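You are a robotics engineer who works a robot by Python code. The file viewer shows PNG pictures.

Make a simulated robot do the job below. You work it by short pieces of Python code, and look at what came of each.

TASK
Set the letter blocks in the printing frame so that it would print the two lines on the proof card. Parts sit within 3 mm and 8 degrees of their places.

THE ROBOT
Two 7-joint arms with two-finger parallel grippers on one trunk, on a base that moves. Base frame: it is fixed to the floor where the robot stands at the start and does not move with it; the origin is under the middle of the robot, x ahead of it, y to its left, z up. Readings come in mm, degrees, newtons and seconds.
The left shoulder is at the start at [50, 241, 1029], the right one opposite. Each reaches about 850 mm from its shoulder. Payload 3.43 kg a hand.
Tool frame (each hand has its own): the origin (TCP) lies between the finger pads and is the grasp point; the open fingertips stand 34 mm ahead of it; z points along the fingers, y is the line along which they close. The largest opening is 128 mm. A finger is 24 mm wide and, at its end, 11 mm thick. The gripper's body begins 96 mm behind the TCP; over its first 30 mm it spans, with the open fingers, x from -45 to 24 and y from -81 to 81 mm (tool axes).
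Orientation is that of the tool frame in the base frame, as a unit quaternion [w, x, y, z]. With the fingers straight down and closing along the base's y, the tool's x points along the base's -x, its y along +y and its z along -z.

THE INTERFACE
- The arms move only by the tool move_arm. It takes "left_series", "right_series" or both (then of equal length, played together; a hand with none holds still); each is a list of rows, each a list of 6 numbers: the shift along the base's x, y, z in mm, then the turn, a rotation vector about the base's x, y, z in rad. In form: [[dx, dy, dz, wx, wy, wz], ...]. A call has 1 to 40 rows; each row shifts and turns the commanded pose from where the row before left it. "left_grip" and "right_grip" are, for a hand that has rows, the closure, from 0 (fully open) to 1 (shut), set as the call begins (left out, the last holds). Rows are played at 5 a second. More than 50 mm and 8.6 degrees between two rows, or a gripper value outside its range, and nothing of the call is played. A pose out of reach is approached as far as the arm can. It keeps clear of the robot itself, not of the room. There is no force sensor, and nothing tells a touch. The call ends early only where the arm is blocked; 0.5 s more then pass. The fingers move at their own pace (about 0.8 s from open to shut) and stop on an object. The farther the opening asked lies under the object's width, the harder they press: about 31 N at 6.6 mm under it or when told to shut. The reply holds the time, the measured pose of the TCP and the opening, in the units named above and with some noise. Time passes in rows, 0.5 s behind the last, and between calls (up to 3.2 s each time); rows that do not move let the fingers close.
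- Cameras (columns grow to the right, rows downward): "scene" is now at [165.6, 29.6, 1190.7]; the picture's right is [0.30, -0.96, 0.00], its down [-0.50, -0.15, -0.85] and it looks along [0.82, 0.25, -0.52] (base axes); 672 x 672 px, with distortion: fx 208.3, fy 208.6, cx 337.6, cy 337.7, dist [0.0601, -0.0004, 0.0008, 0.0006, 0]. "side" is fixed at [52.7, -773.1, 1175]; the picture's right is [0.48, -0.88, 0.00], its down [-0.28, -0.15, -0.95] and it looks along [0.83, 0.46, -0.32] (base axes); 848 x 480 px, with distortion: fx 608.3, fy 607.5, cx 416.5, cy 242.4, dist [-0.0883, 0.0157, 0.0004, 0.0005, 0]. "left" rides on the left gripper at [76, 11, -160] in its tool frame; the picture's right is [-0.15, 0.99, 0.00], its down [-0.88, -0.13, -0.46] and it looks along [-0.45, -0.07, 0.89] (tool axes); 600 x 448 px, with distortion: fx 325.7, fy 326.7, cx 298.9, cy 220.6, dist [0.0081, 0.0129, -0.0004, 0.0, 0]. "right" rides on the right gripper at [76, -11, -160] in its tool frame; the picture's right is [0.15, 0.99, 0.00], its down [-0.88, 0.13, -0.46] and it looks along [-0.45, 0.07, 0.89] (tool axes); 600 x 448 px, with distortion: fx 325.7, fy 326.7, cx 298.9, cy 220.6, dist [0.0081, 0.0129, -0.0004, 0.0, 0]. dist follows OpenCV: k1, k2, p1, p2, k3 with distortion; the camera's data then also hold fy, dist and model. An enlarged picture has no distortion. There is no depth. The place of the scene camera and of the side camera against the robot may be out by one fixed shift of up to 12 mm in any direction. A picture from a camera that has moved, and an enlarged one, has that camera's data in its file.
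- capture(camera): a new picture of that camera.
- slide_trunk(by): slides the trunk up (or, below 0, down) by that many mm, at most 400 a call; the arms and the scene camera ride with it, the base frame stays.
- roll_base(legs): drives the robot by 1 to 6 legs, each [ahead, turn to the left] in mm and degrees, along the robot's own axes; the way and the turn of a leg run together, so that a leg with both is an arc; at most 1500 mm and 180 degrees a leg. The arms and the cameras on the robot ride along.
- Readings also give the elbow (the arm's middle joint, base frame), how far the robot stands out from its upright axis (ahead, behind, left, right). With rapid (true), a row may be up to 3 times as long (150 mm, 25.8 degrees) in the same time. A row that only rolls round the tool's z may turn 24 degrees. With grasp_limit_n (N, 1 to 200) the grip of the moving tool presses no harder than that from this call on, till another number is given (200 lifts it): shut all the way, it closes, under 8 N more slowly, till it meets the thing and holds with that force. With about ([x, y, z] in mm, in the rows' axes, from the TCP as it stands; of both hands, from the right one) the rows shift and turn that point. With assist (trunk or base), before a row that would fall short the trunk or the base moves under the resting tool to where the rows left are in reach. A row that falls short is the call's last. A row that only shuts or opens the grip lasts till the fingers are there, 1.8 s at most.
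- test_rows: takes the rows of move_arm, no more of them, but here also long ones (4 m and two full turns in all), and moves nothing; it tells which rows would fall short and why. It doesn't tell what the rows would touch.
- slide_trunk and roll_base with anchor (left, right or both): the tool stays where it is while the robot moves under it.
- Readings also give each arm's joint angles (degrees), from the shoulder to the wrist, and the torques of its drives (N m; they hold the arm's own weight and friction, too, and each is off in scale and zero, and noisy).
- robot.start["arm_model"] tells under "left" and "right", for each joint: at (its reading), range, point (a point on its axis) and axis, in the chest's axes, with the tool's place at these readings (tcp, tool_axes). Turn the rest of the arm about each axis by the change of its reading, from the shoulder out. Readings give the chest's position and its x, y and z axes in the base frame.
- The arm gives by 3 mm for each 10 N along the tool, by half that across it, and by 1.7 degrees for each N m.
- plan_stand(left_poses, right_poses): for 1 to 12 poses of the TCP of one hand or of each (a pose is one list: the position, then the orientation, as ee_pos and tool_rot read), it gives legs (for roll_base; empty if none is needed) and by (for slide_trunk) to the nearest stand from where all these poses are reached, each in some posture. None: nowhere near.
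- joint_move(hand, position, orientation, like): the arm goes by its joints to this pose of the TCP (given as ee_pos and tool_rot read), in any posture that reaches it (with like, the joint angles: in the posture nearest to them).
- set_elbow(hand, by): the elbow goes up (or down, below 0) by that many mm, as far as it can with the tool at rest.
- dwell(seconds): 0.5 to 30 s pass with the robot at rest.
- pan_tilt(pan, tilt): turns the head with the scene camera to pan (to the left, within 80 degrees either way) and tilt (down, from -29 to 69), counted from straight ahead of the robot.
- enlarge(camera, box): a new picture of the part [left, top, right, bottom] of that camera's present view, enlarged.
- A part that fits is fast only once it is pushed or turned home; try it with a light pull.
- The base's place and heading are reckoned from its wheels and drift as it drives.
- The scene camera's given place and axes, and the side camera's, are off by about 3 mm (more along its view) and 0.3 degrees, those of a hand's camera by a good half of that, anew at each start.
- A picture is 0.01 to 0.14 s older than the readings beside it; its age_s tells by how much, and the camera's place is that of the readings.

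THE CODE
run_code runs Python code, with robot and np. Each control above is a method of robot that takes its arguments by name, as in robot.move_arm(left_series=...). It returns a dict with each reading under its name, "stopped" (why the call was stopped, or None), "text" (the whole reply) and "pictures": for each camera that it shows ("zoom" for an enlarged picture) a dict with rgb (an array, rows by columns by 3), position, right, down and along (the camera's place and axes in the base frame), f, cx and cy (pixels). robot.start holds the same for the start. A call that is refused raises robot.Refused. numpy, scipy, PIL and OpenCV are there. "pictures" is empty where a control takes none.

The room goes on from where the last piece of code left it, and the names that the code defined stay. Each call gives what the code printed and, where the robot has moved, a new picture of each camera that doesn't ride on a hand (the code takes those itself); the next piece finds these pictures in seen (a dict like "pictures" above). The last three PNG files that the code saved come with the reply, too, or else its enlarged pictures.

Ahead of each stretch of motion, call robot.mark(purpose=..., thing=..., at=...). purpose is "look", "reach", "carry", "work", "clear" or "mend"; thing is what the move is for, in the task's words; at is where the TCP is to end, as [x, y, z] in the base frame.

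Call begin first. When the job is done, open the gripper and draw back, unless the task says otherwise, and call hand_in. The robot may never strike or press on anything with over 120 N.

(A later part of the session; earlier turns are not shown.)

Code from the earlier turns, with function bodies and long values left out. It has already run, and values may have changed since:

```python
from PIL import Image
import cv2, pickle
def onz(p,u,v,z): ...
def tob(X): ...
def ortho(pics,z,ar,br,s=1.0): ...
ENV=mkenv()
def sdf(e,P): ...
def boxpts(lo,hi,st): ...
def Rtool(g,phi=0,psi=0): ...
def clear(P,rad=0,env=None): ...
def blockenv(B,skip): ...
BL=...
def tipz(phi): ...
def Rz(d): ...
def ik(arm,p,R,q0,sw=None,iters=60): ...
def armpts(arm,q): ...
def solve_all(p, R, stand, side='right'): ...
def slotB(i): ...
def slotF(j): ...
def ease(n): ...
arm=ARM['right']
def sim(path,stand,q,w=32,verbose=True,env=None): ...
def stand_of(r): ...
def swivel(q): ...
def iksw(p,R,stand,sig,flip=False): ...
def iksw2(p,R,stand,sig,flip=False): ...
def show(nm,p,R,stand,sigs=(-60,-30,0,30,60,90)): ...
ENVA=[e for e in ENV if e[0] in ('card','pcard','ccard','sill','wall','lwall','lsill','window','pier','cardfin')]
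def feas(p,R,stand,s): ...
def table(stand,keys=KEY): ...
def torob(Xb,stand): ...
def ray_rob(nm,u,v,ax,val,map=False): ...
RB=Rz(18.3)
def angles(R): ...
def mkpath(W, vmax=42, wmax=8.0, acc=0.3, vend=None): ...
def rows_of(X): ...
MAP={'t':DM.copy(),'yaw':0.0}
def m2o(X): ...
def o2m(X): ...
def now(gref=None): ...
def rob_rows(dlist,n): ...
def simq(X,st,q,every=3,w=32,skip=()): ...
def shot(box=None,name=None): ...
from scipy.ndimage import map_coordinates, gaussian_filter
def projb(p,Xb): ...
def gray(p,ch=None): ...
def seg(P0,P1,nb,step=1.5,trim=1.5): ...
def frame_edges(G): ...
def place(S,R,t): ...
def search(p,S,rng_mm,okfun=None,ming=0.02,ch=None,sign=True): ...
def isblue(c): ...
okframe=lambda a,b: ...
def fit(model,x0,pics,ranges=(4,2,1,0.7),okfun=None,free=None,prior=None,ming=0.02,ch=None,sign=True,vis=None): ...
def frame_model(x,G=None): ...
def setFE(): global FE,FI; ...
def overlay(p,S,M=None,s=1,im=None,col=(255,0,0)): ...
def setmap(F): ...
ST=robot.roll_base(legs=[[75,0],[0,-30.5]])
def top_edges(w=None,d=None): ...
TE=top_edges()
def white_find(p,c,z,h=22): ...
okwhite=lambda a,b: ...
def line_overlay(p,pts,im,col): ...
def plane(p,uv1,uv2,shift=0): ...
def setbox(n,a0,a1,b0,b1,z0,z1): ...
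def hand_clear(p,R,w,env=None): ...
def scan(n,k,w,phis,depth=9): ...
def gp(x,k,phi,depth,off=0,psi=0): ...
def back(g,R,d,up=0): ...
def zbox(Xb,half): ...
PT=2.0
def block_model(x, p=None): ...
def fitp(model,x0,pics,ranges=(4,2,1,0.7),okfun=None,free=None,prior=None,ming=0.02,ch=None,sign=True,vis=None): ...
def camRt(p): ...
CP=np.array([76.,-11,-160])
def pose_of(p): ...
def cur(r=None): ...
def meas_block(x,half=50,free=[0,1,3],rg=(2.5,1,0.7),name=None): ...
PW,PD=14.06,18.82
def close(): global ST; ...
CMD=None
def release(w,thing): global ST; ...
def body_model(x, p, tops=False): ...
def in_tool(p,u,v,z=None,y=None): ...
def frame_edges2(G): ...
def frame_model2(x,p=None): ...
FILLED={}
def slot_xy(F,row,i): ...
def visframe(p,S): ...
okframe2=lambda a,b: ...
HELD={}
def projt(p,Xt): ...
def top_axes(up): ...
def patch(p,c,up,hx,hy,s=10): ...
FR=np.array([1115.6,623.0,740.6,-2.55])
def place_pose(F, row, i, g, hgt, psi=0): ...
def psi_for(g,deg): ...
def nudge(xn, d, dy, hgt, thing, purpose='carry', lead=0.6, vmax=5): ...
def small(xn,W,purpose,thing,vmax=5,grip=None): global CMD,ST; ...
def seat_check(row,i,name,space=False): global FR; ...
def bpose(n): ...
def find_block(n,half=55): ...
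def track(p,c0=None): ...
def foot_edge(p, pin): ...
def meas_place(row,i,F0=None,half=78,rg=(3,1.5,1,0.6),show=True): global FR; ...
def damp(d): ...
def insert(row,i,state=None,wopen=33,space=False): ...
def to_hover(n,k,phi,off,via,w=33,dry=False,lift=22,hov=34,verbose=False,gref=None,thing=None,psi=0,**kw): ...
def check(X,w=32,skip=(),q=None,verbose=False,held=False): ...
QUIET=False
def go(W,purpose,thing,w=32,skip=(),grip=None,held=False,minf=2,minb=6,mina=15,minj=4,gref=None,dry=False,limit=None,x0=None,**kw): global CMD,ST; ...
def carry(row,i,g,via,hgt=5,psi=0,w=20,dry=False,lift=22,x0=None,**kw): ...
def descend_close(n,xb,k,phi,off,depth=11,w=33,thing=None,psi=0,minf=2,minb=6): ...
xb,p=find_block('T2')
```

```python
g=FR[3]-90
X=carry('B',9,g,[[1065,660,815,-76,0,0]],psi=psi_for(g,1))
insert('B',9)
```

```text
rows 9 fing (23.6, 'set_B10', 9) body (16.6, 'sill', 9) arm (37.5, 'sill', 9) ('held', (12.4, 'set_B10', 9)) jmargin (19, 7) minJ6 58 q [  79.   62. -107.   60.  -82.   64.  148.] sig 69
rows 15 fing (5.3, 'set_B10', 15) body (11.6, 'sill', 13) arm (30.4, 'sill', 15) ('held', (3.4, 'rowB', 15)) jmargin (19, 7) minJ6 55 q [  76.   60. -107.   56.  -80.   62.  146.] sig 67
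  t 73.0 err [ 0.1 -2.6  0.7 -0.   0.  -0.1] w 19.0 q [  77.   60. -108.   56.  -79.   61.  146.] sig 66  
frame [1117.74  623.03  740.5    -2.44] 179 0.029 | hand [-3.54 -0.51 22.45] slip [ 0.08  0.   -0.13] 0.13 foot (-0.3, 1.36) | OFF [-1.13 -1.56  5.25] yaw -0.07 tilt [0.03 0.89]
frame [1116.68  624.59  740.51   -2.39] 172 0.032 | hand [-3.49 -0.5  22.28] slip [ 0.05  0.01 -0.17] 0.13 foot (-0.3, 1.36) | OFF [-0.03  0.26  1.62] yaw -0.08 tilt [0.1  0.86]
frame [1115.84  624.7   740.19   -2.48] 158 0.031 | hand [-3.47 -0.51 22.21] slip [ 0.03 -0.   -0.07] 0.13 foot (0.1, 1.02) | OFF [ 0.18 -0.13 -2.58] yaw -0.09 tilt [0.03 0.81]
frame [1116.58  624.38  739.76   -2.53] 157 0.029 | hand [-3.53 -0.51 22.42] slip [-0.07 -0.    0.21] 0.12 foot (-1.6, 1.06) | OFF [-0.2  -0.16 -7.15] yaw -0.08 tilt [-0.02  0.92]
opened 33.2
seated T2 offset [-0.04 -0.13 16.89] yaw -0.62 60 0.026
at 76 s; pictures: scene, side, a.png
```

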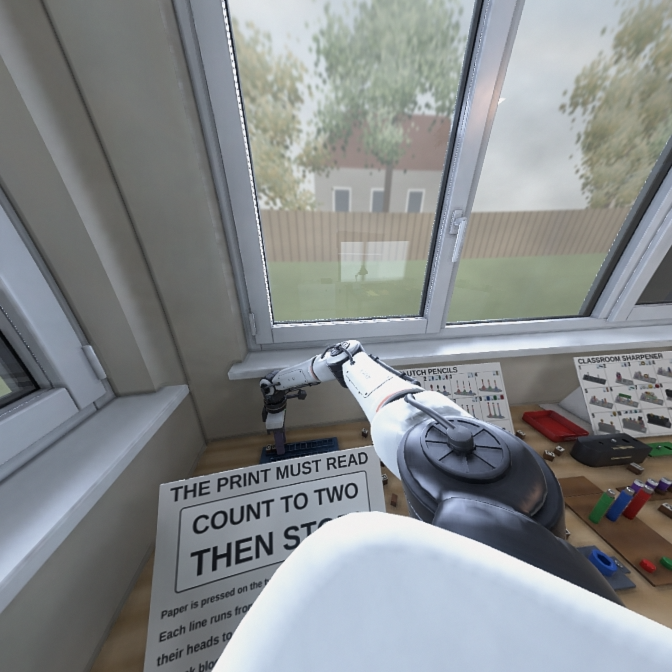

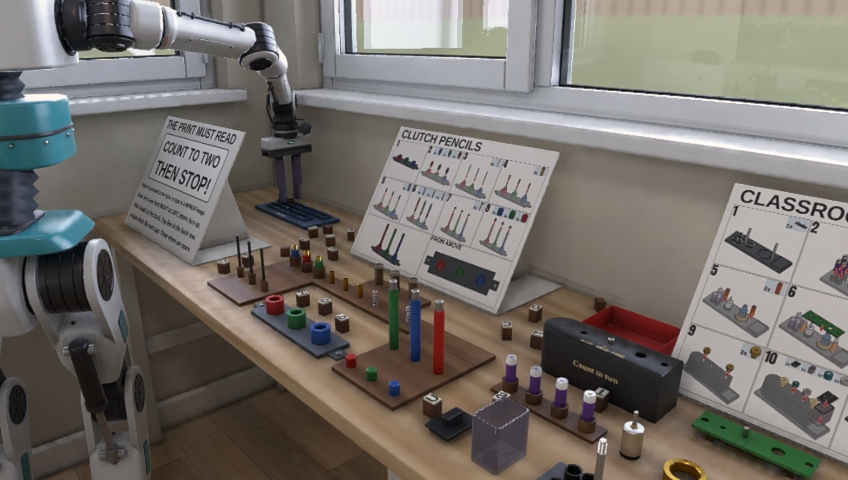

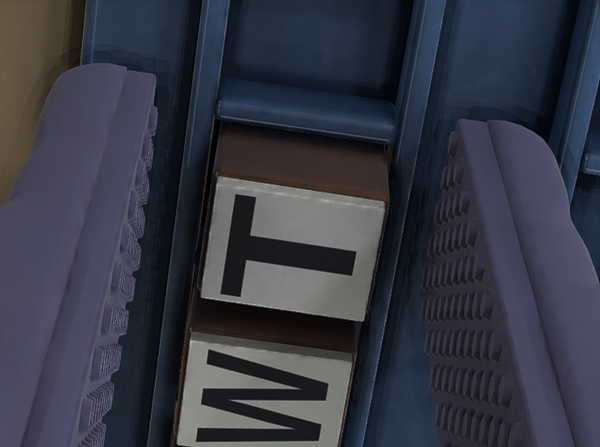

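```python
c=tob(onz('rh3',668/2,192/2,745));print(c,o2m(c+[0,2.5,0]))
BL['sp1']=(1083.5,451,92)
X=to_hover('sp1',-90,0,-1.4,[[1062,580,812,-45,0,0],[1066,470,806,-8,0,0]],hov=26,thing='blank block')
xb=bpose('sp1');p=shot(zbox(xb[:3],50),'sp1')
im=p['rgb'].astype(np.float32);red=gaussian_filter(np.log(im[...,0]+8)-np.log(im[...,1]+8),1.0)
print(np.percentile(red,[1,50,95,99]))
Image.fromarray(np.hstack([p['rgb'],np.repeat(np.clip((red-0)*500,0,255).astype(np.uint8)[...,None],3,2)])).save('a.png')
```

```text
[1080.2  430.9  745. ] [1080.35812224  452.064397    749.71749384]
rows 16 fing (3.9, 'rowB', 0) body (9.0, 'sill', 15) arm (28.7, 'sill', 1)  jmargin (26, 7) minJ6 53 q [  79.  101. -116.   88.  -86.   53.   43.] sig 60
  t 79.6 err [-2.8 -0.9 -1.3 -0.1 -0.  -0.1] w 33.2 q [  79.  102. -116.   89.  -86.   53.   43.] sig 59  
[0.00038701 0.12413279 0.25154919 0.28308029]
at 80 s; pictures: scene, side, a.png
```

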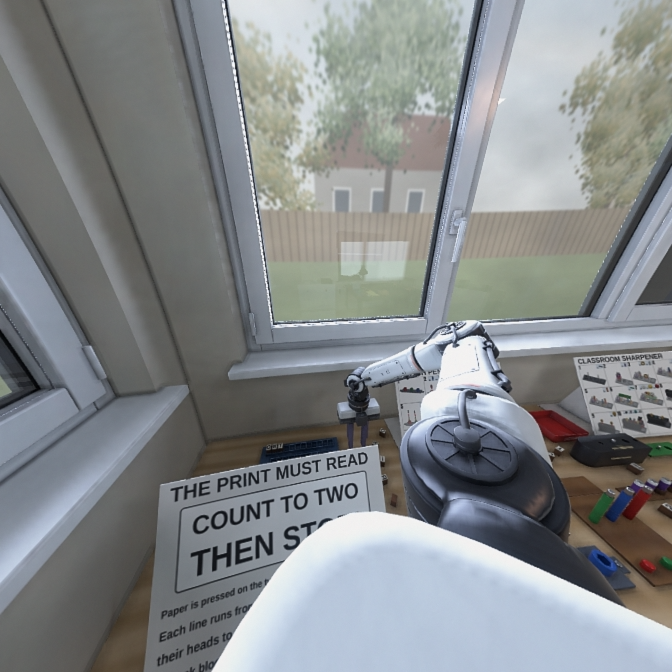

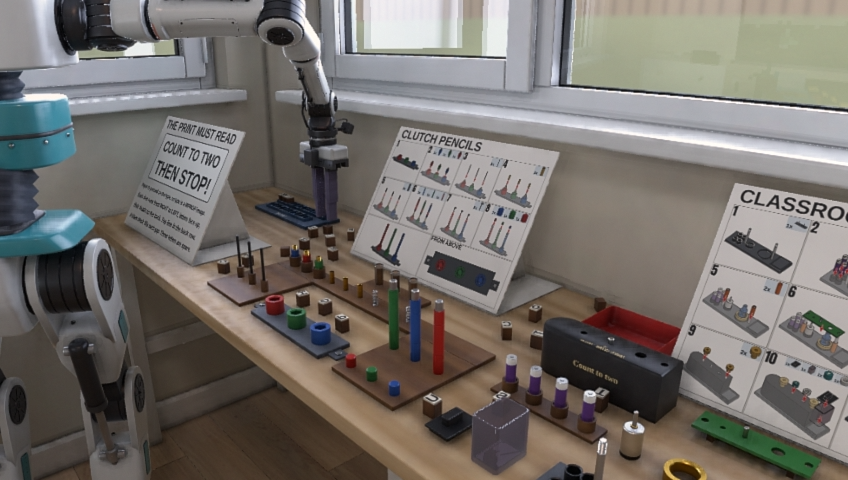

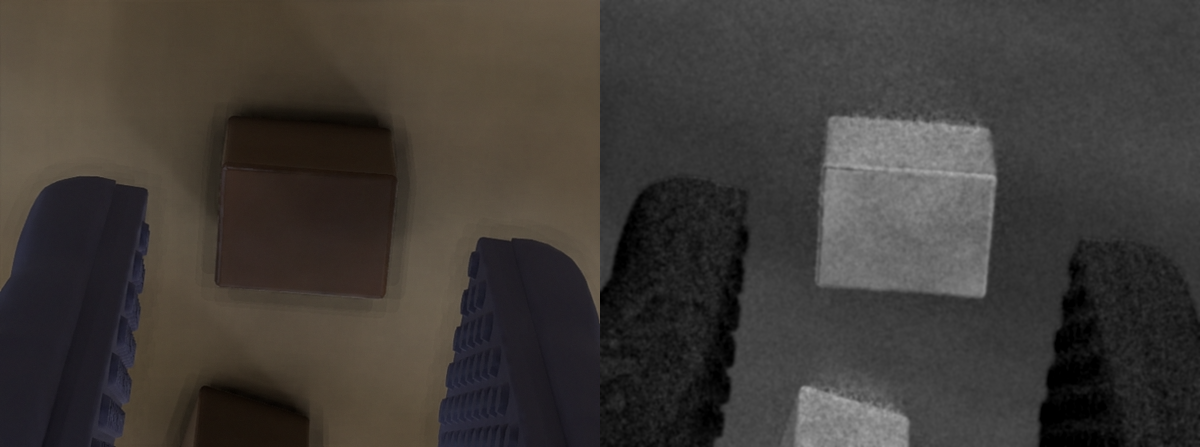

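```python
def gray(p,ch=None):
    k='g%s'%ch
    if k not in p:
        im=p['rgb'].astype(np.float32)
        if ch=='red': p[k]=gaussian_filter(np.log(im[...,0]+8)-np.log(im[...,1]+8),1.0)
        else: p[k]=gaussian_filter(np.log((im.mean(2) if ch is None else im[...,ch])+12),0.8)
    return p[k]
SW,SD,SH=15.,20.,22.
def space_model(x,p):
    w,d,H=(x[4],x[5],x[6]) if len(x)>4 else (SW,SD,SH)
    S=TE.copy();S[:,0]*=d/19.;S[:,1]*=w/15.
    S=place(S,Rz(x[3]),x[:3]);v=RB@p['position']-S[:,:3];tn=(v*S[:,6:]).sum(1)/v[:,2]
    S[tn<0,2]-=H;a=np.abs(tn);S[:,:3]+=S[:,6:]*(0.6*(1+a-np.sqrt(1+a*a)))[:,None]
    return S
xT,pT=find_block('T1')
def brown_find(p,c,z,h=24):
    s=4;im=ortho([p],z,(c[0]-h,c[0]+h),(c[1]-h,c[1]+h),s).astype(np.float32);red=gaussian_filter(np.log(im[...,0]+8)-np.log(im[...,1]+8),1.5)
    m=(red>(np.median(red)+np.percentile(red,95))/2).astype(np.uint8);cs,_=cv2.findContours(m,cv2.RETR_EXTERNAL,cv2.CHAIN_APPROX_NONE);best=None
    for k in cs:
        if cv2.contourArea(k)>250*s*s:
            M=cv2.moments(k);cx,cy=M['m10']/M['m00'],M['m01']/M['m00'];dd=np.hypot(cx-h*s,cy-h*s)
            if best is None or dd<best[0]: best=(dd,c[0]+h-cy/s,c[1]+h-cx/s)
    return None if best is None else best[1:]
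zt=xT[2]-2
f=brown_find(p,xb,zt-11);print(f)
xs,is_=fitp(space_model,[f[0],f[1],zt,xb[3],15,20,22],[p],ranges=(3,2,1,0.7),free=[0,1,3,5,6],ch='red',ming=0.008);print(xs.round(2),is_['n'],is_['med'])
xs2,is2=fitp(space_model,xs[:4],[p],ranges=(1,0.7),free=[0,1,2,3],ch='red',ming=0.008);print(xs2.round(2),is2['n'],is2['med'])
im=overlay(p,space_model(xs,p),is_['M'][0],2)
S=place(top_edges(15,20),Rz(xs[3]),xs[:3]);im=overlay(p,S,None,2,im,(0,255,0))
Image.fromarray(im[150:700,300:900]).save('a.png')
```

```text
found T1 [1040.94  434.51  746.85  170.4 ] vs map [-1.5 -1.5  0.6 -0.2] 60 0.014
(np.float64(1081.1699438912362), np.float64(431.1388709213827))
[1082.03  431.57  744.85   94.97   15.     19.62   18.29] 60 0.029
[1078.    430.66  734.36   95.04] 60 0.04
at 80 s; pictures: a.png
```

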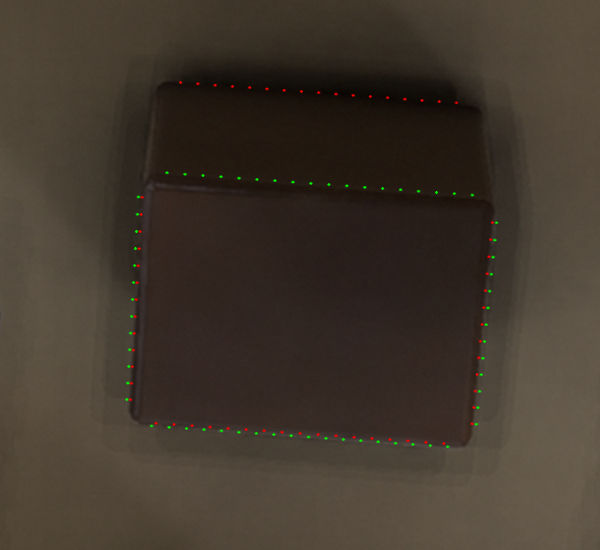

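```python
for H in (19,20,21):
    xs,is_=fitp(space_model,[1081.5,431.5,xT[2]-24+H,95,15,20,H],[p],ranges=(1,0.7),free=[0,1,3,4,5],ch='red',ming=0.008);print(xs.round(2),is_['n'],is_['med'])
SH=20.
xs,is_=fitp(space_model,[1081.5,431.5,xT[2]-24+SH,95,15,20,SH],[p],ranges=(1,0.7),free=[0,1,3,4,5],ch='red',ming=0.008);SW,SD=xs[4],xs[5]
def meas_space(x,half=50,free=[0,1,3],rg=(2.5,1,0.7)):
    p=shot(zbox(x[:3],half))
    xa,ia=fitp(space_model,x[:4],[p],ranges=rg,free=free,ch='red',ming=0.008);t,R=pose_of(p)
    print('blank',xa.round(2),ia['n'],ia['med'],'in tool',(R.T@(xa[:3]-t)).round(2))
    return xa,ia,p
def edge_x(p,c,hy,ch,sign,rng=2.0):
    up=HELD['up'];ex,ey=top_axes(up);o=np.arange(-rng,rng+0.01,0.05);g=gray(p,ch);V=[]
    for y in np.linspace(-hy,hy,41):
        uv=projt(p,c+y*ey+o[:,None]*ex);V.append(map_coordinates(g,[uv[:,1],uv[:,0]],order=1))
    V=np.mean(V,0);D=sign*(V[6:]-V[:-6]);j=D.argmax();return float(o[3:-3][j]),float(D[j])
def track_space(p):
    # the far top edge against the same edge before closing
    up=HELD['up'];ex,ey=top_axes(up);hx,hy=(7.5,6.5) if HELD['k']%180 else (10,4.5)
    sg=1 if (CP-HELD['p'])@ex>0 else -1
    e0=edge_x(HELD['ref0'],HELD['pref']-sg*hx*ex,hy,'red',sg);e1=edge_x(p,HELD['p']-sg*hx*ex,hy,'red',sg)
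    return HELD['p']+(e1[0]-e0[0])*ex, (0.1 if e1[1]>0.02 else 0.9)
def descend_close_space(n,xb,k,phi,off,depth=8.5,w=33,psi=0,minf=2,minb=6):
    g,R=gp(xb,k,phi,depth,off,psi);g[3]=(g[3]+140)%360-140
    go([g],'reach','blank block',w=w,skip=[n],vmax=18,acc=0.5,minf=minf,minb=minb)
    t,R2=cur();pred=t+R2@(R.T@(xb[:3]-g[:3]))
    xa,ia,h=meas_space(np.r_[pred,xb[3]]);t,R2=pose_of(h)
    xz,iz=fitp(space_model,xa,[h],ranges=(1,0.7),free=[0,1,2,3],ch='red',ming=0.008);print('free height',xz.round(2))
    ok=ia['n']>35 and ia['med']<0.08 and np.linalg.norm(xa[:3]-pred)<3
    ims=[overlay(h,space_model(xa,h),ia['M'][0],1)[:447]]
    if ok:
        close();p0=R2.T@(xa[:3]-t);hc=shot(zbox(xa[:3],50));tc,Rc=pose_of(hc)
        HELD.clear();HELD.update(n=n,p0=p0,p=p0*[1,0,1]+[0,-0.53,0],pref=p0,ref=None,ref0=h,k=k,phi=phi,H=SH,pic=hc,thing='blank block')
        HELD['up']=Rtool(0,angles(Rc)[1]).T@np.array([0,0,1.])
        HELD['p'],q_=track_space(hc);print('held at',HELD['p'].round(2),q_,'foot',foot_edge(h,p0),foot_edge(hc,HELD['p']));ims.append(hc['rgb'][:447])
    else: print('NOT CLOSED')
    Image.fromarray(np.hstack(ims)).save('a.png');return ok
BL['sp1']=(*o2m(xs[:3])[:2].round(1),xs[3]-MAP['yaw'])
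descend_close_space('sp1',xs[:4],-90,0,-1.4)
```

```text
[1080.93  431.15  741.85   94.87   15.09   19.41   19.  ] 60 0.038
[1081.11  431.42  742.85   94.9    14.69   19.78   20.  ] 60 0.04
[1081.32  431.23  743.85   94.94   14.32   19.21   21.  ] 60 0.035
rows 4 fing (15.4, 'T1', 4) body (11.8, 'sill', 0) arm (82.4, 'sill', 4)  jmargin (26, 3) minJ6 47 q [  78.   98. -121.   85.  -83.   47.   39.] sig 54
  t 80.8 err [1.5 1.3 1.5 0.3 0.1 0.1] w 33.2 q [  77.   98. -120.   85.  -83.   47.   38.] sig 54  
blank [1082.35  432.09  744.37   94.95] 60 0.128 in tool [ 1.12  0.69 25.5 ]
free height [1081.21  431.66  741.29   94.78]
NOT CLOSED
at 81 s; pictures: scene, side, a.png
```

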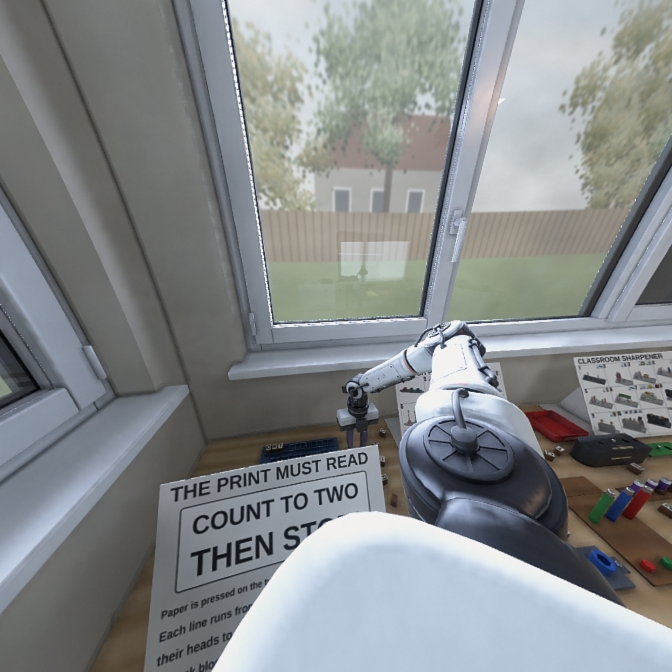

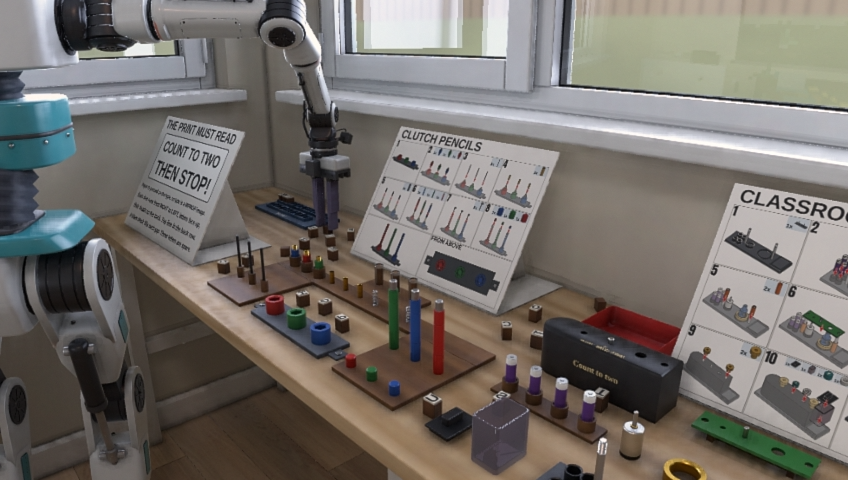

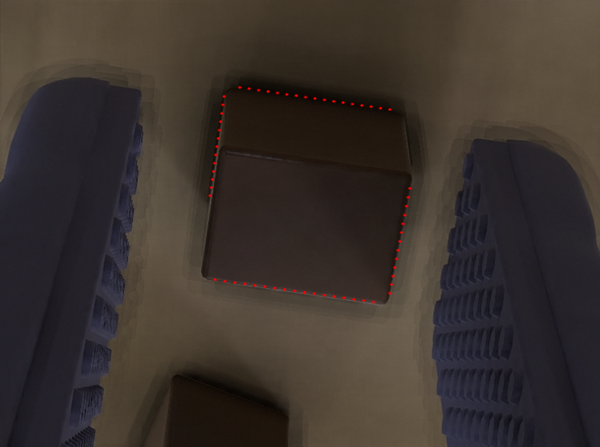

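```python
def space_model(x,p):
    w,d,H=(x[4],x[5],x[6]) if len(x)>4 else (SW,SD,SH)
    S=TE.copy();S[:,0]*=d/19.;S[:,1]*=w/15.
    S=place(S,Rz(x[3]),x[:3]);v=RB@p['position']-S[:,:3];tn=(v*S[:,6:]).sum(1)/v[:,2]
    S[tn<-0.05,2]-=H;a=np.abs(tn);S[:,:3]+=S[:,6:]*(0.6*(1+a-np.sqrt(1+a*a)))[:,None]
    return S
xT2,iT,pT=meas_block(xT,free=[0,1,2,3])
x_,i_,h=meas_space([1081.5,431.8,xT2[2]-4,95])
for H in (19,20,21):
    xs,is_=fitp(space_model,[*x_[:2],xT2[2]-24+H,95,15,20,H],[h],ranges=(1,0.7),free=[0,1,3,4,5],ch='red',ming=0.008);print(xs.round(2),is_['n'],is_['med'])
xs,is_=fitp(space_model,[*x_[:2],xT2[2]-4,95,15,20,20],[h],ranges=(1,0.7),free=[0,1,3,4,5],ch='red',ming=0.008)
im=overlay(h,space_model(xs,h),is_['M'][0],2);im=overlay(h,place(top_edges(15,20),Rz(xs[3]),xs[:3]),None,2,im,(0,255,0))
Image.fromarray(np.hstack([np.clip(im[120:700,330:900].astype(float)*1.8,0,255).astype(np.uint8),cv2.resize(overlay(pT,block_model(xT2,pT),iT['M'][0],1),(776,580))])).save('a.png')
```

```text
block [1041.7   434.96  747.21  170.46   14.06   18.82    2.  ] 60 0.007 in tool [-39.11  -5.89  22.72]
blank [1081.95  431.95  743.21   94.75] 60 0.029 in tool [ 0.7   0.79 26.66]
[1081.71  431.87  742.21   94.67   15.02   19.87   19.  ] 60 0.022
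[1081.91  431.95  743.21   94.68   14.57   19.75   20.  ] 60 0.022
[1082.13  432.03  744.21   94.72   14.13   19.65   21.  ] 60 0.021
at 81 s; pictures: a.png
```

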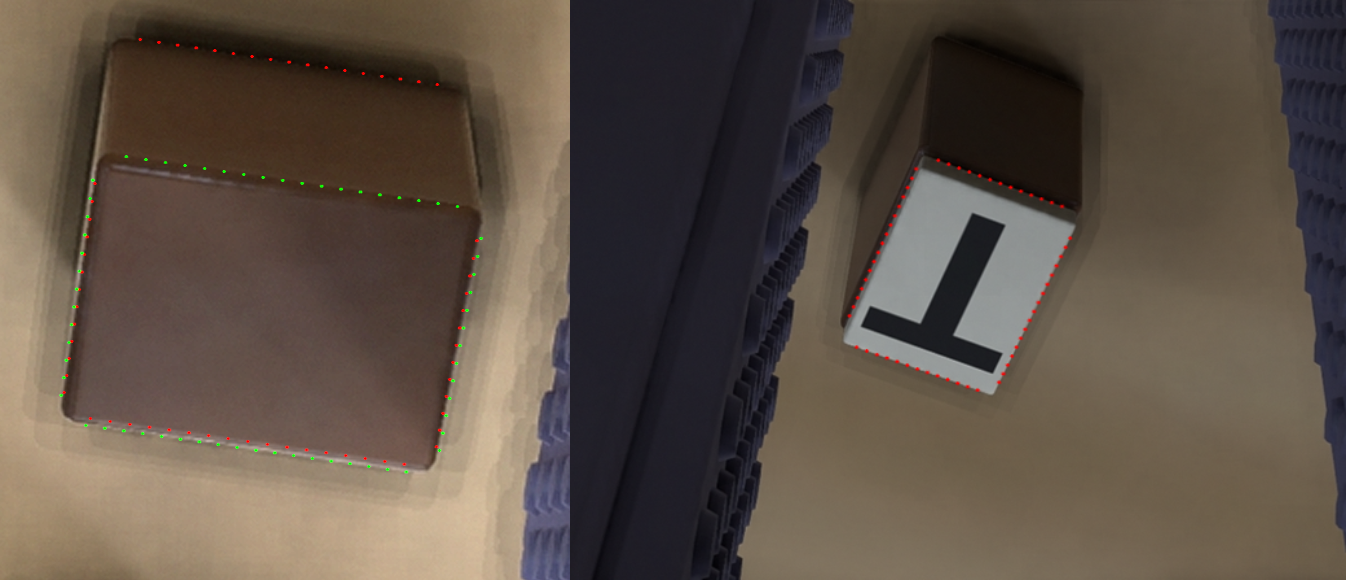

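```python
def close_space(n,xa,h,k,phi):
    t,R2=pose_of(h);close();p0=R2.T@(xa[:3]-t);hc=shot(zbox(xa[:3],50));tc,Rc=pose_of(hc)
    HELD.clear();HELD.update(n=n,p0=p0,p=p0*[1,0,1]+[0,-0.53,0],pref=p0,ref=None,ref0=h,k=k,phi=phi,H=SH,pic=hc,thing='blank block')
    HELD['up']=Rtool(0,angles(Rc)[1]).T@np.array([0,0,1.])
    HELD['p'],q_=track_space(hc);f0,f1=foot_edge(h,p0),foot_edge(hc,HELD['p']);print('held at',HELD['p'].round(2),q_,'foot',f0,f1);return hc
hc=close_space('sp1',x_,h,-90,0);HELD['fc']=-0.1
g=FR[3]+90
X=carry('B',8,g,[[1078,480,806,25,0,0],[1100,600,812,75,0,0]],psi=psi_for(g,1),lift=20)
st_=meas_place('B',8)
```

```text
closed, width 19.1
held at [ 0.7  -0.53 26.66] 0.1 foot (0.75, 0.25) (-0.55, 0.3)
rows 15 fing (21.3, 'T1', 0) body (5.7, 'sill', 1) arm (36.9, 'sill', 15) ('held', (12.4, 'set_B9', 15)) jmargin (31, 3) minJ6 53 q [  80.   65. -109.   62.  -81.   63.  -33.] sig 68
rows 21 fing (2.3, 'set_B9', 21) body (5.7, 'sill', 3) arm (29.8, 'sill', 21) ('held', (3.5, 'rowB', 21)) jmargin (27, 3) minJ6 48 q [  77.   62. -109.   58.  -79.   61.  -34.] sig 65
Traceback (most recent call last):
  File "code75", line 9, in <module>
    X=carry('B',8,g,[[1078,480,806,25,0,0],[1100,600,812,75,0,0]],psi=psi_for(g,1),lift=20)
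  File "code69", line 42, in carry
    return go(Wp,'carry',HELD['thing'],w=w,skip=[HELD['n']],held=True,x0=x0,vend=0.07,**kw)
  File "code69", line 22, in go
    assert o[0][0]>=minf and o[1][0]>=minb and o[2][0]>=mina and o[4][0]>=minj and o[5]>8 and o[6]<2,'clearance'
           ^^^^^^^^^^^^^^^^^^^^^^^^^^^^^^^^^^^^^^^^^^^^^^^^^^^^^^^^^^^^^^^^^^^^^^^^^^^^^^^^^^^^^^^^^
AssertionError: clearance
at 82 s; pictures: scene, side, 379_zoom.png
```

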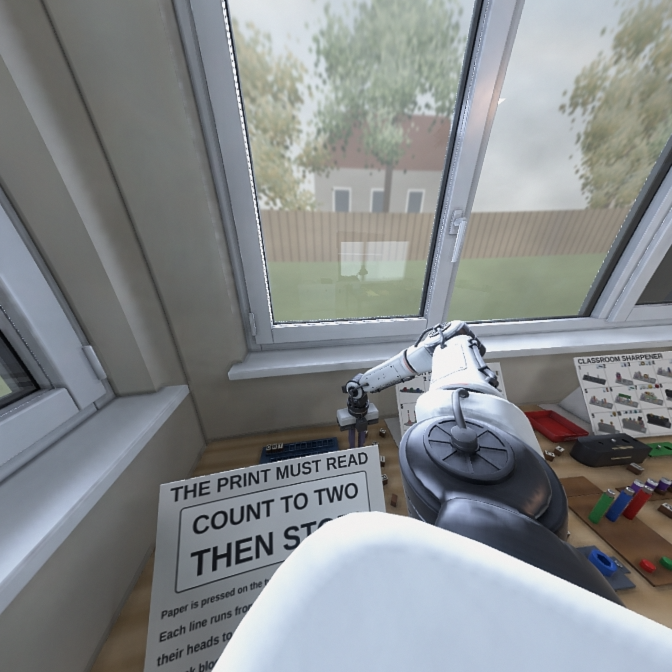

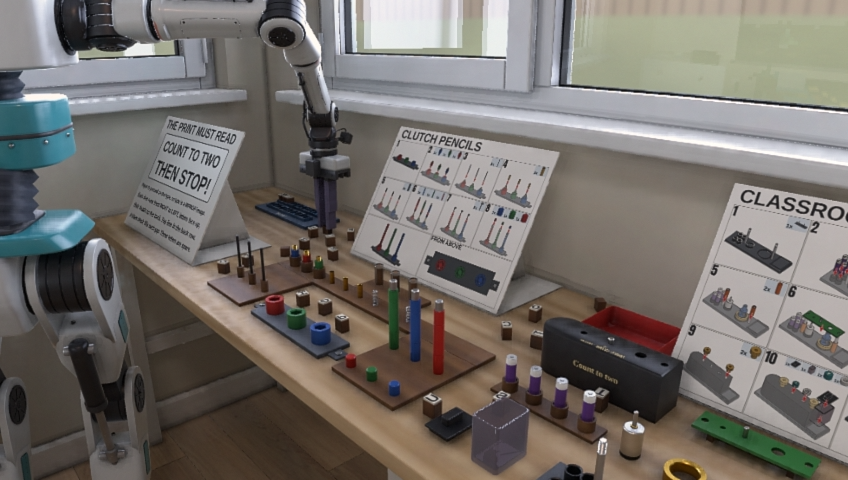

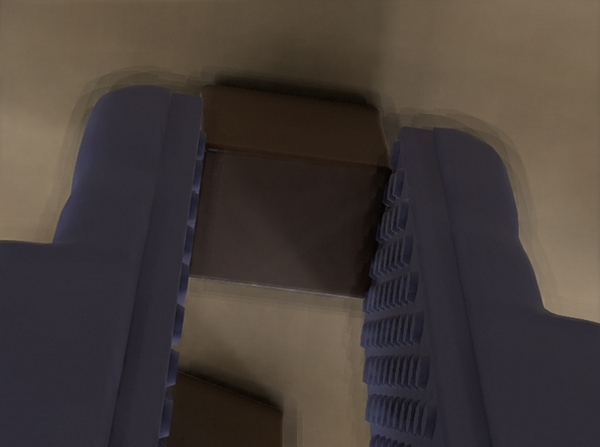

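```python
HELD['fc']=-0.25
X=carry('B',8,g,[[1064,478,804,28,0,0],[1092,600,812,75,0,0]],psi=psi_for(g,1),lift=18)
st_=meas_place('B',8)
```

```text
rows 15 fing (19.7, 'T1', 0) body (11.6, 'sill', 1) arm (37.1, 'sill', 15) ('held', (12.3, 'set_B9', 15)) jmargin (31, 3) minJ6 53 q [  80.   65. -109.   62.  -81.   63.  -33.] sig 68
rows 21 fing (2.3, 'set_B9', 21) body (11.0, 'sill', 19) arm (29.8, 'sill', 21) ('held', (3.5, 'rowB', 21)) jmargin (27, 3) minJ6 48 q [  77.   62. -108.   58.  -79.   61.  -34.] sig 66
  t 86.0 err [-1.   0.6 -0.3 -0.2  0.2 -0.3] w 19.1 q [  76.   62. -108.   58.  -80.   61.  -34.] sig 66  
frame [1115.19  623.06  740.95   -2.47] 161 0.04 | hand [ 0.35 -0.53 26.66] slip [-0.35  0.    0.  ] 0.1 foot (-0.85, 1.45) | OFF [1.61 1.94 4.05] yaw -0.19 tilt [ 0.2  -1.33]
at 86 s; pictures: scene, side, a.png
```

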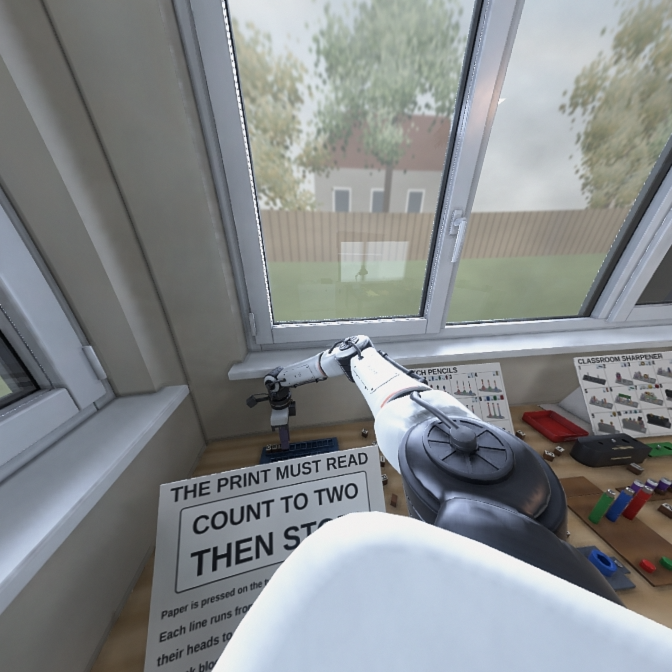

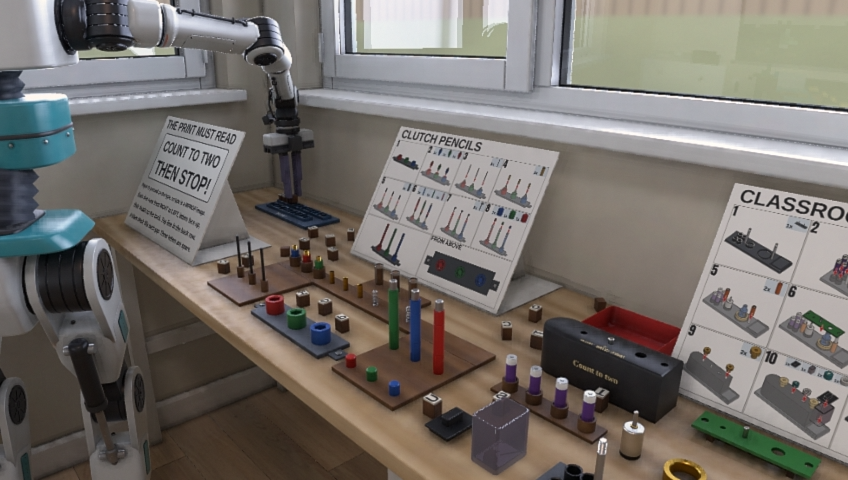

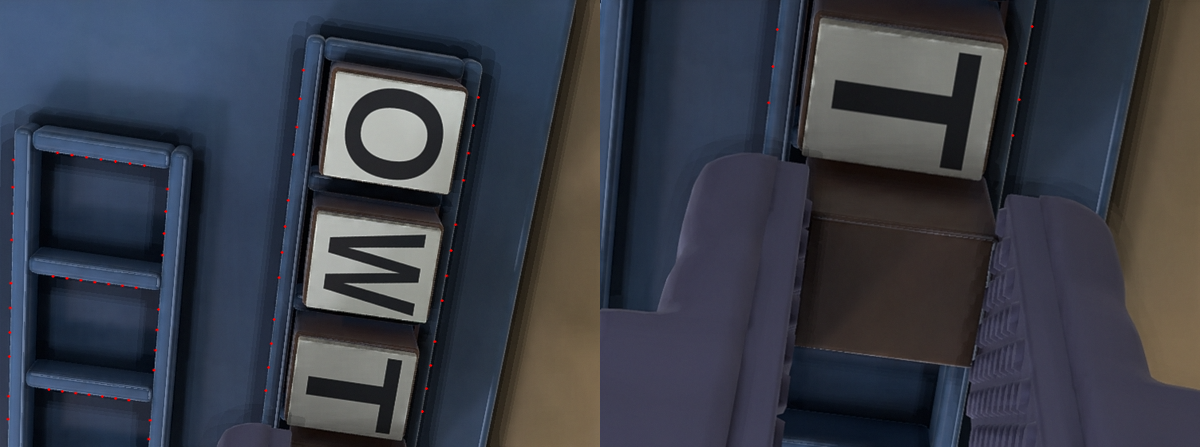

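```python
HELD['fc']=0.0
insert('B',8,space=True)
FRSIGN=1
```

```text
frame [1115.17  623.07  740.95   -2.47] 161 0.041 | hand [ 0.35 -0.53 26.66] slip [0. 0. 0.] 0.1 foot (-0.85, 1.47) | OFF [1.62 2.19 4.06] yaw -0.19 tilt [ 0.2  -1.33]
frame [1115.81  623.44  740.34   -2.45] 174 0.033 | hand [ 0.25 -0.53 26.66] slip [-0.1  0.   0. ] 0.1 foot (1.15, 1.96) | OFF [ 0.33 -0.48  1.89] yaw -0.2 tilt [ 0.06 -1.36]
frame [1115.36  622.64  741.13   -2.49] 158 0.026 | hand [ 0.35 -0.53 26.66] slip [ 0.1  0.  -0. ] 0.1 foot (-0.85, 1.65) | OFF [ 0.19 -0.07 -2.53] yaw -0.2 tilt [ 0.05 -1.32]
frame [1115.5   622.78  739.64   -2.44] 155 0.028 | hand [ 0.3  -0.53 26.66] slip [-0.05  0.    0.  ] 0.1 foot (-2.4, 1.41) | OFF [ 0.23 -0.17 -7.17] yaw -0.19 tilt [ 0.03 -1.31]
opened 33.3
at 89 s; pictures: scene, side, a.png
```

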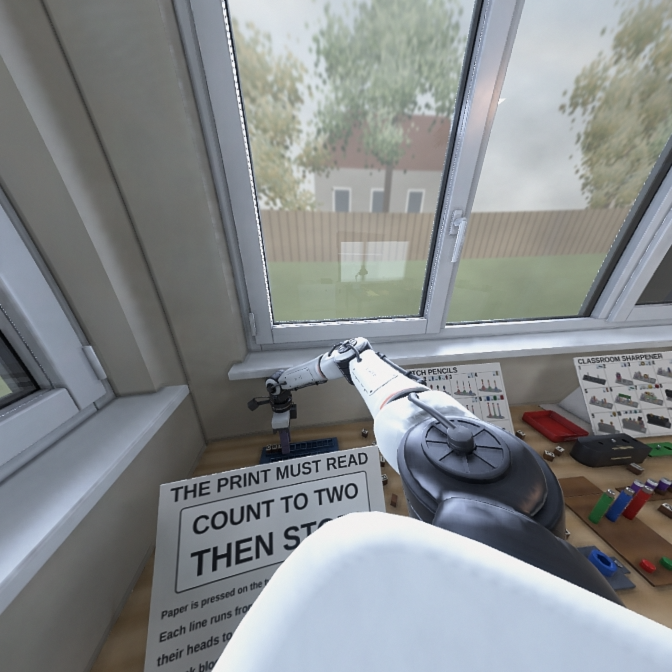

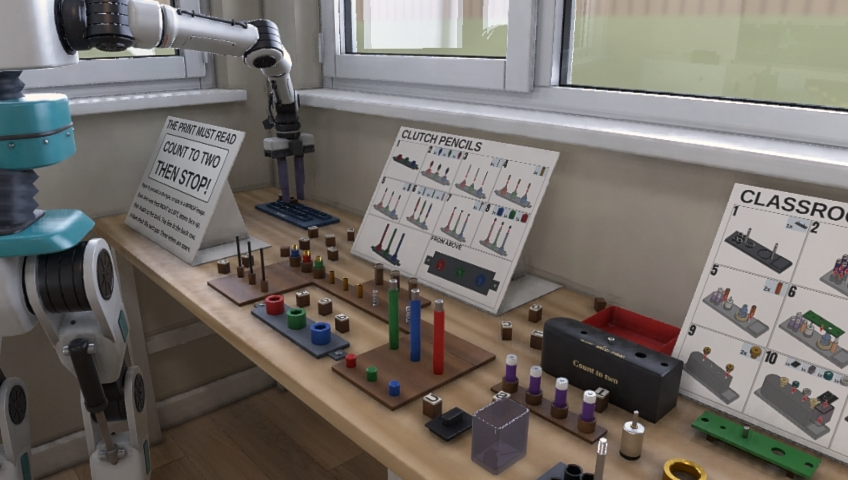

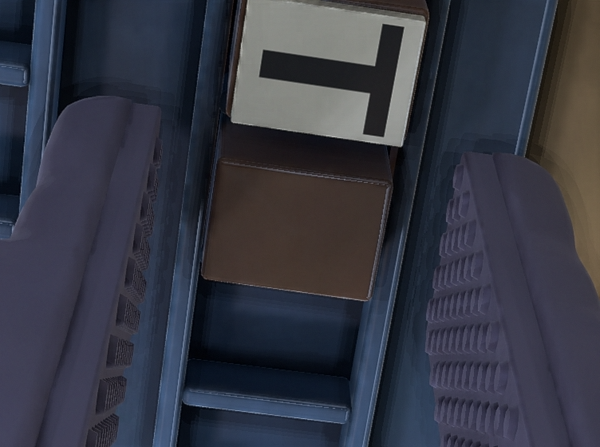

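```python
def audit(slots,half=50):
    global FR
    out={}
    for row,i in slots:
        s=slot_xy(FR,row,i);pb=shot(zbox(s+[0,0,16],half))
        xa,ia=fitp(block_model,[*(s+[0,0,16.5]),FR[3],PW,PD,PT],[pb],ranges=(2,1,0.7),okfun=okwhite,free=[0,1,2,3])
        v=RB@pb['position']-xa[:3]
        print(FILLED[(row,i)],row,i,'offset',(Rz(FR[3]).T@(xa[:3]-s)).round(2),'yaw',round(xa[3]-FR[3],2),ia['n'],ia['med'],'view tan',(v[:2]/v[2]).round(2))
audit([('B',9),('B',10),('B',11)])
scan('O1',90,33,[14,16,18,20])
X=to_hover('O1',90,17,-3,[[1105,560,816,100,4,0],[1105,420,816,128,14,0]],dry=True,verbose=True)
```

```text
T2 B 9 offset [-0.17  0.87 17.15] yaw -0.83 60 0.032 view tan [-0.06  0.31]
W B 10 offset [ 0.34  0.78 17.49] yaw -0.04 60 0.03 view tan [-0.07  0.2 ]
O2 B 11 offset [ 0.39  0.69 17.5 ] yaw -0.5 60 0.012 view tan [-0.07  0.1 ]
O1 136 14 [((18.1, 'pfoot'), (10.6, 'pcard')), ((25.3, 'pcard'), (24.9, 'pcard')), ((25.3, 'pcard'), (27.1, 'sill'))]
O1 136 16 [((18.5, 'pfoot'), (14.1, 'pcard')), ((27.2, 'pcard'), (29.0, 'pcard')), ((27.2, 'pcard'), (32.5, 'sill'))]
O1 136 18 [((18.8, 'pfoot'), (17.8, 'pcard')), ((26.8, 'N1'), (33.3, 'pcard')), ((29.0, 'pcard'), (38.4, 'sill'))]
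O1 136 20 [((19.2, 'pfoot'), (21.6, 'pcard')), ((26.0, 'N1'), (37.9, 'pcard')), ((30.6, 'pcard'), (44.5, 'sill'))]
rows 14 fing (3.9, 'set_B8', 0) body (10.6, 'sill', 0) arm (28.7, 'sill', 0)  jmargin (21, 3) minJ6 41 q [  77.  101. -126.   78.  -99.   41.  -87.] sig 47
0 [1139.  670.  780.   87.    0.   -1.] (3.9, 'set_B8') (10.6, 'sill') (28.7, 'sill') [  75.   62. -108.   57.  -79.   60.  -35.] sig 65 0
1 [1138.  669.  805.   88.    0.   -1.] (15.3, 'set_B9') (11.7, 'sill') (32.2, 'sill') [  78.   64. -108.   61.  -81.   62.  -33.] sig 67 0
2 [1113.  603.  815.   95.    2.   -0.] (39.2, 'rowF') (34.3, 'sill') (54.7, 'sill') [  81.   77. -110.   76.  -86.   63.  -36.] sig 68 0
3 [1105.  524.  816.  107.    6.    0.] (39.9, 'rowF') (34.5, 'sill') (67.7, 'sill') [  82.   87. -112.   84.  -93.   64.  -48.] sig 67 0
4 [1105.  460.  816.  122.   12.    0.] (45.3, 'T1') (40.6, 'sill') (83.3, 'sill') [  81.   95. -113.   90. -101.   63.  -62.] sig 65 0
5 [1110.  379.  814.  132.   16.    0.] (31.0, 'F') (48.4, 'sill') (94.4, 'sill') [  79.  105. -115.   92. -107.   57.  -76.] sig 62 0
6 [1132.  318.  793.  135.   17.    0.] (25.3, 'pcard') (26.2, 'pcard') (78.5, 'sill') [  78.  105. -121.   83. -102.   47.  -87.] sig 53 0
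7 [1136.  315.  769.  135.   17.    0.] (15.8, 'pfoot') (12.5, 'pcard') (73.0, 'sill') [  78.  101. -127.   78.  -99.   41.  -87.] sig 47 0
rows 7 fing (3.9, 'set_B8', 0) body (10.6, 'sill', 0) arm (28.7, 'sill', 0)  jmargin (20, 3) minJ6 41 q [  78.  101. -127.   78.  -99.   41.  -87.] sig 47
at 89 s; pictures: 432_zoom.png, 434_zoom.png, 436_zoom.png
```

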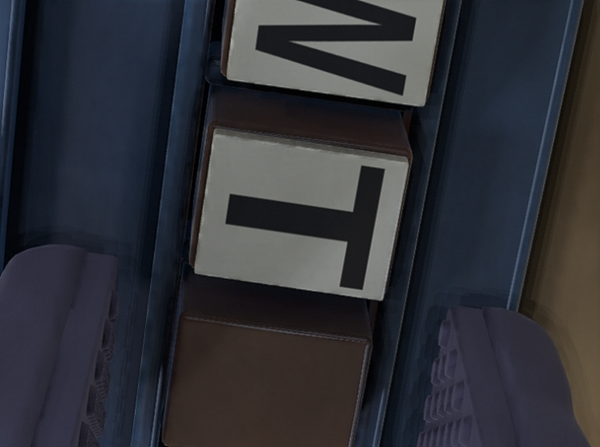

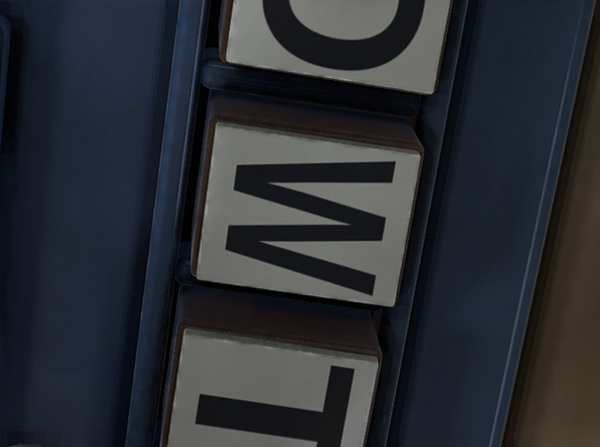

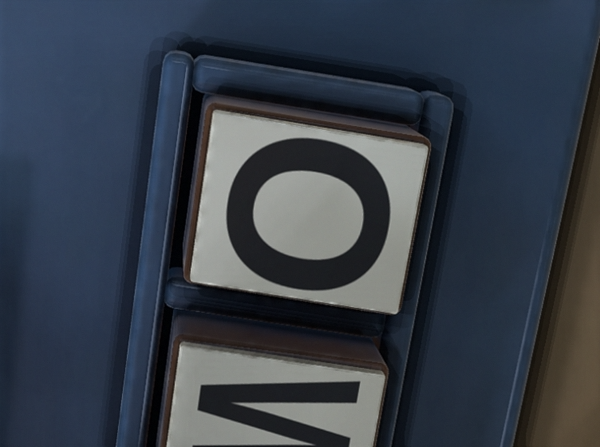

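```python
PW,PD=14.13,18.915
def bpose(n):
    a,b,al_=BL[n];return np.r_[m2o([a,b,750.5]),al_+MAP['yaw']]
X=to_hover('O1',90,18,-3,[[1105,560,816,100,4,0],[1105,420,816,128,14,0]])
xb,p=find_block('O1')
descend_close('O1',xb,90,18,-3,depth=9.5)
```

```text
rows 13 fing (3.9, 'set_B8', 0) body (10.6, 'sill', 0) arm (28.7, 'sill', 0)  jmargin (28, 3) minJ6 49 q [  77.  106. -119.   86. -106.   49.  -85.] sig 55
  t 92.1 err [-1.3 -1.5 -2.2 -0.1 -0.2 -0.3] w 33.3 q [  77.  107. -119.   86. -105.   48.  -85.] sig 55  
found O1 [1142.4   306.88  745.78   45.1 ] vs map [ 1.5 -2.9 -0.7 -0. ] 60 0.036
rows 4 fing (15.0, 'pfoot', 4) body (12.2, 'pcard', 4) arm (74.5, 'sill', 4)  jmargin (21, 3) minJ6 41 q [  77.  101. -126.   79. -101.   41.  -86.] sig 47
  t 93.2 err [ 2.1  1.8  0.9 -0.   0.1  0.2] w 33.3 q [  76.  101. -125.   79. -100.   41.  -86.] sig 47  
block [1143.44  308.32  746.58   45.11   14.13   18.92    2.  ] 60 0.036 in tool [ 0.41 -0.91 24.01]
closed, width 18.9
held at [ 0.45 -0.56 23.86] 0.07 foot (2.35, 0.26) (-0.45, 0.22)
at 94 s; pictures: scene, side, a.png
```

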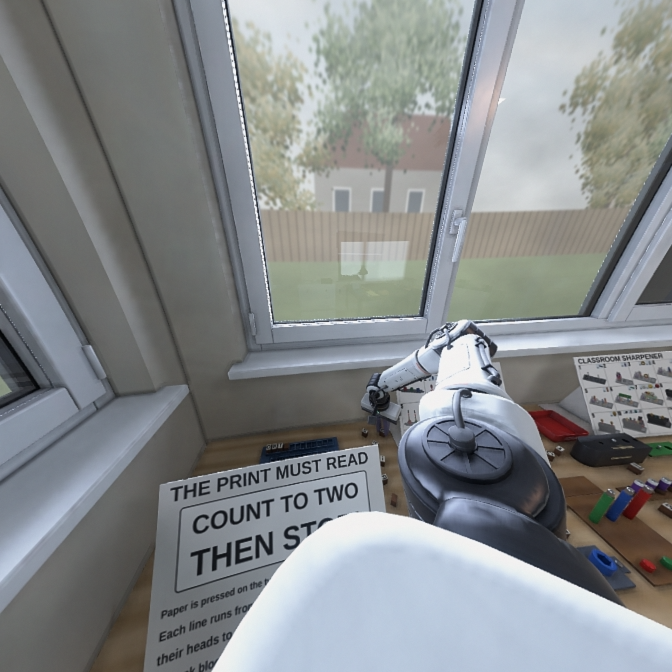

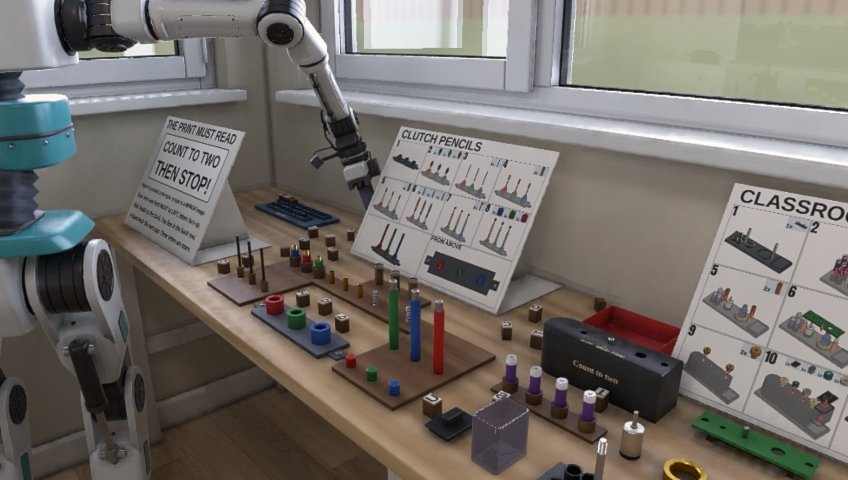

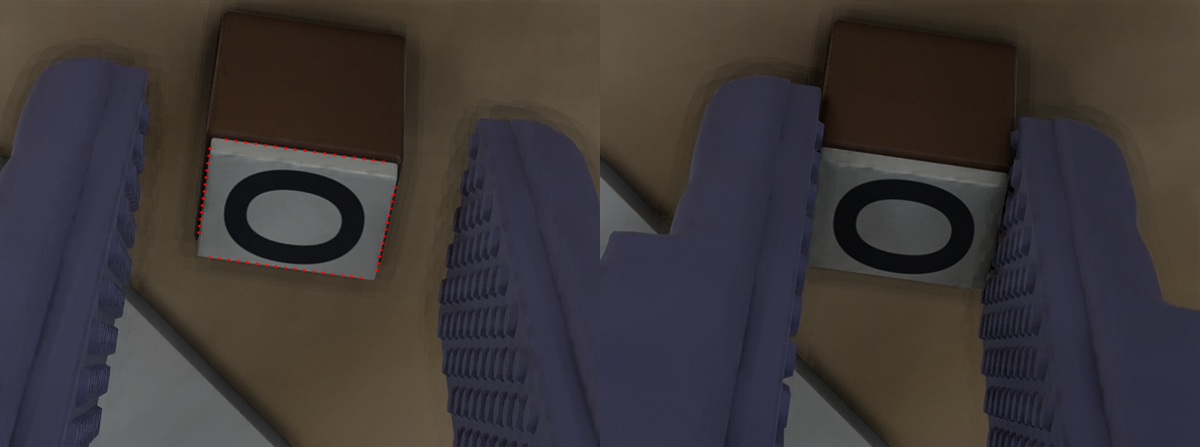

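```python
g=FR[3]+90;x0=now(135);R0_=Rtool(*x0[3:]);HELD['fc']=-0.1
X=carry('B',7,g,[list(x0[:3]+[-5,5,24])+[135,18,0],[1108,400,816,125,18,0],[1112,560,816,96,18,0]],psi=psi_for(g,1),lift=0,x0=x0)
insert('B',7)
```

```text
rows 13 fing (23.4, 'set_B8', 13) body (10.5, 'sill', 13) arm (31.0, 'sill', 13) ('held', (16.1, 'set_B8', 13)) jmargin (27, 3) minJ6 47 q [  78.   53. -108.   49.  -88.   79.  -31.] sig 67
rows 19 fing (2.7, 'set_B8', 19) body (9.4, 'sill', 16) arm (28.6, 'sill', 17) ('held', (3.2, 'rowB', 19)) jmargin (22, 3) minJ6 41 q [  75.   50. -107.   44.  -87.   77.  -33.] sig 66
  t 98.2 err [-1.3 -2.8  0.7  0.4 -0.  -0.2] w 18.9 q [  74.   51. -105.   46.  -89.   77.  -32.] sig 68  
frame [1115.83  622.29  741.63   -2.35] 184 0.035 | hand [ 0.5  -0.55 23.98] slip [0.05 0.   0.11] 0.09 foot (1.65, 1.05) | OFF [-1.57 -2.07  4.91] yaw 0.25 tilt [17.97 -1.17]
frame [1115.93  623.56  740.34   -2.39] 180 0.031 | hand [ 0.48 -0.55 23.93] slip [-0.02 -0.   -0.05] 0.09 foot (-2.3, 0.79) | OFF [-0.19 -0.4   1.93] yaw 0.24 tilt [17.91 -1.23]
frame [1114.73  623.83  740.66   -2.31] 162 0.038 | hand [ 0.52 -0.56 23.91] slip [ 0.04 -0.   -0.02] 0.09 foot (-1.55, 0.02) | OFF [-0.07  0.56 -2.67] yaw 0.24 tilt [18.02 -1.12]
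frame [1115.76  624.    740.74   -2.38] 155 0.047 | hand [ 0.46 -0.57 23.96] slip [-0.06 -0.01  0.05] 0.09 foot (1.15, 0.01) | OFF [ 0.34 -0.57 -8.03] yaw 0.15 tilt [18.04 -1.07]
opened 33.2
seated O1 offset [ 0.32  0.72 17.08] yaw 0.51 57 0.014
at 101 s; pictures: scene, side, a.png
```

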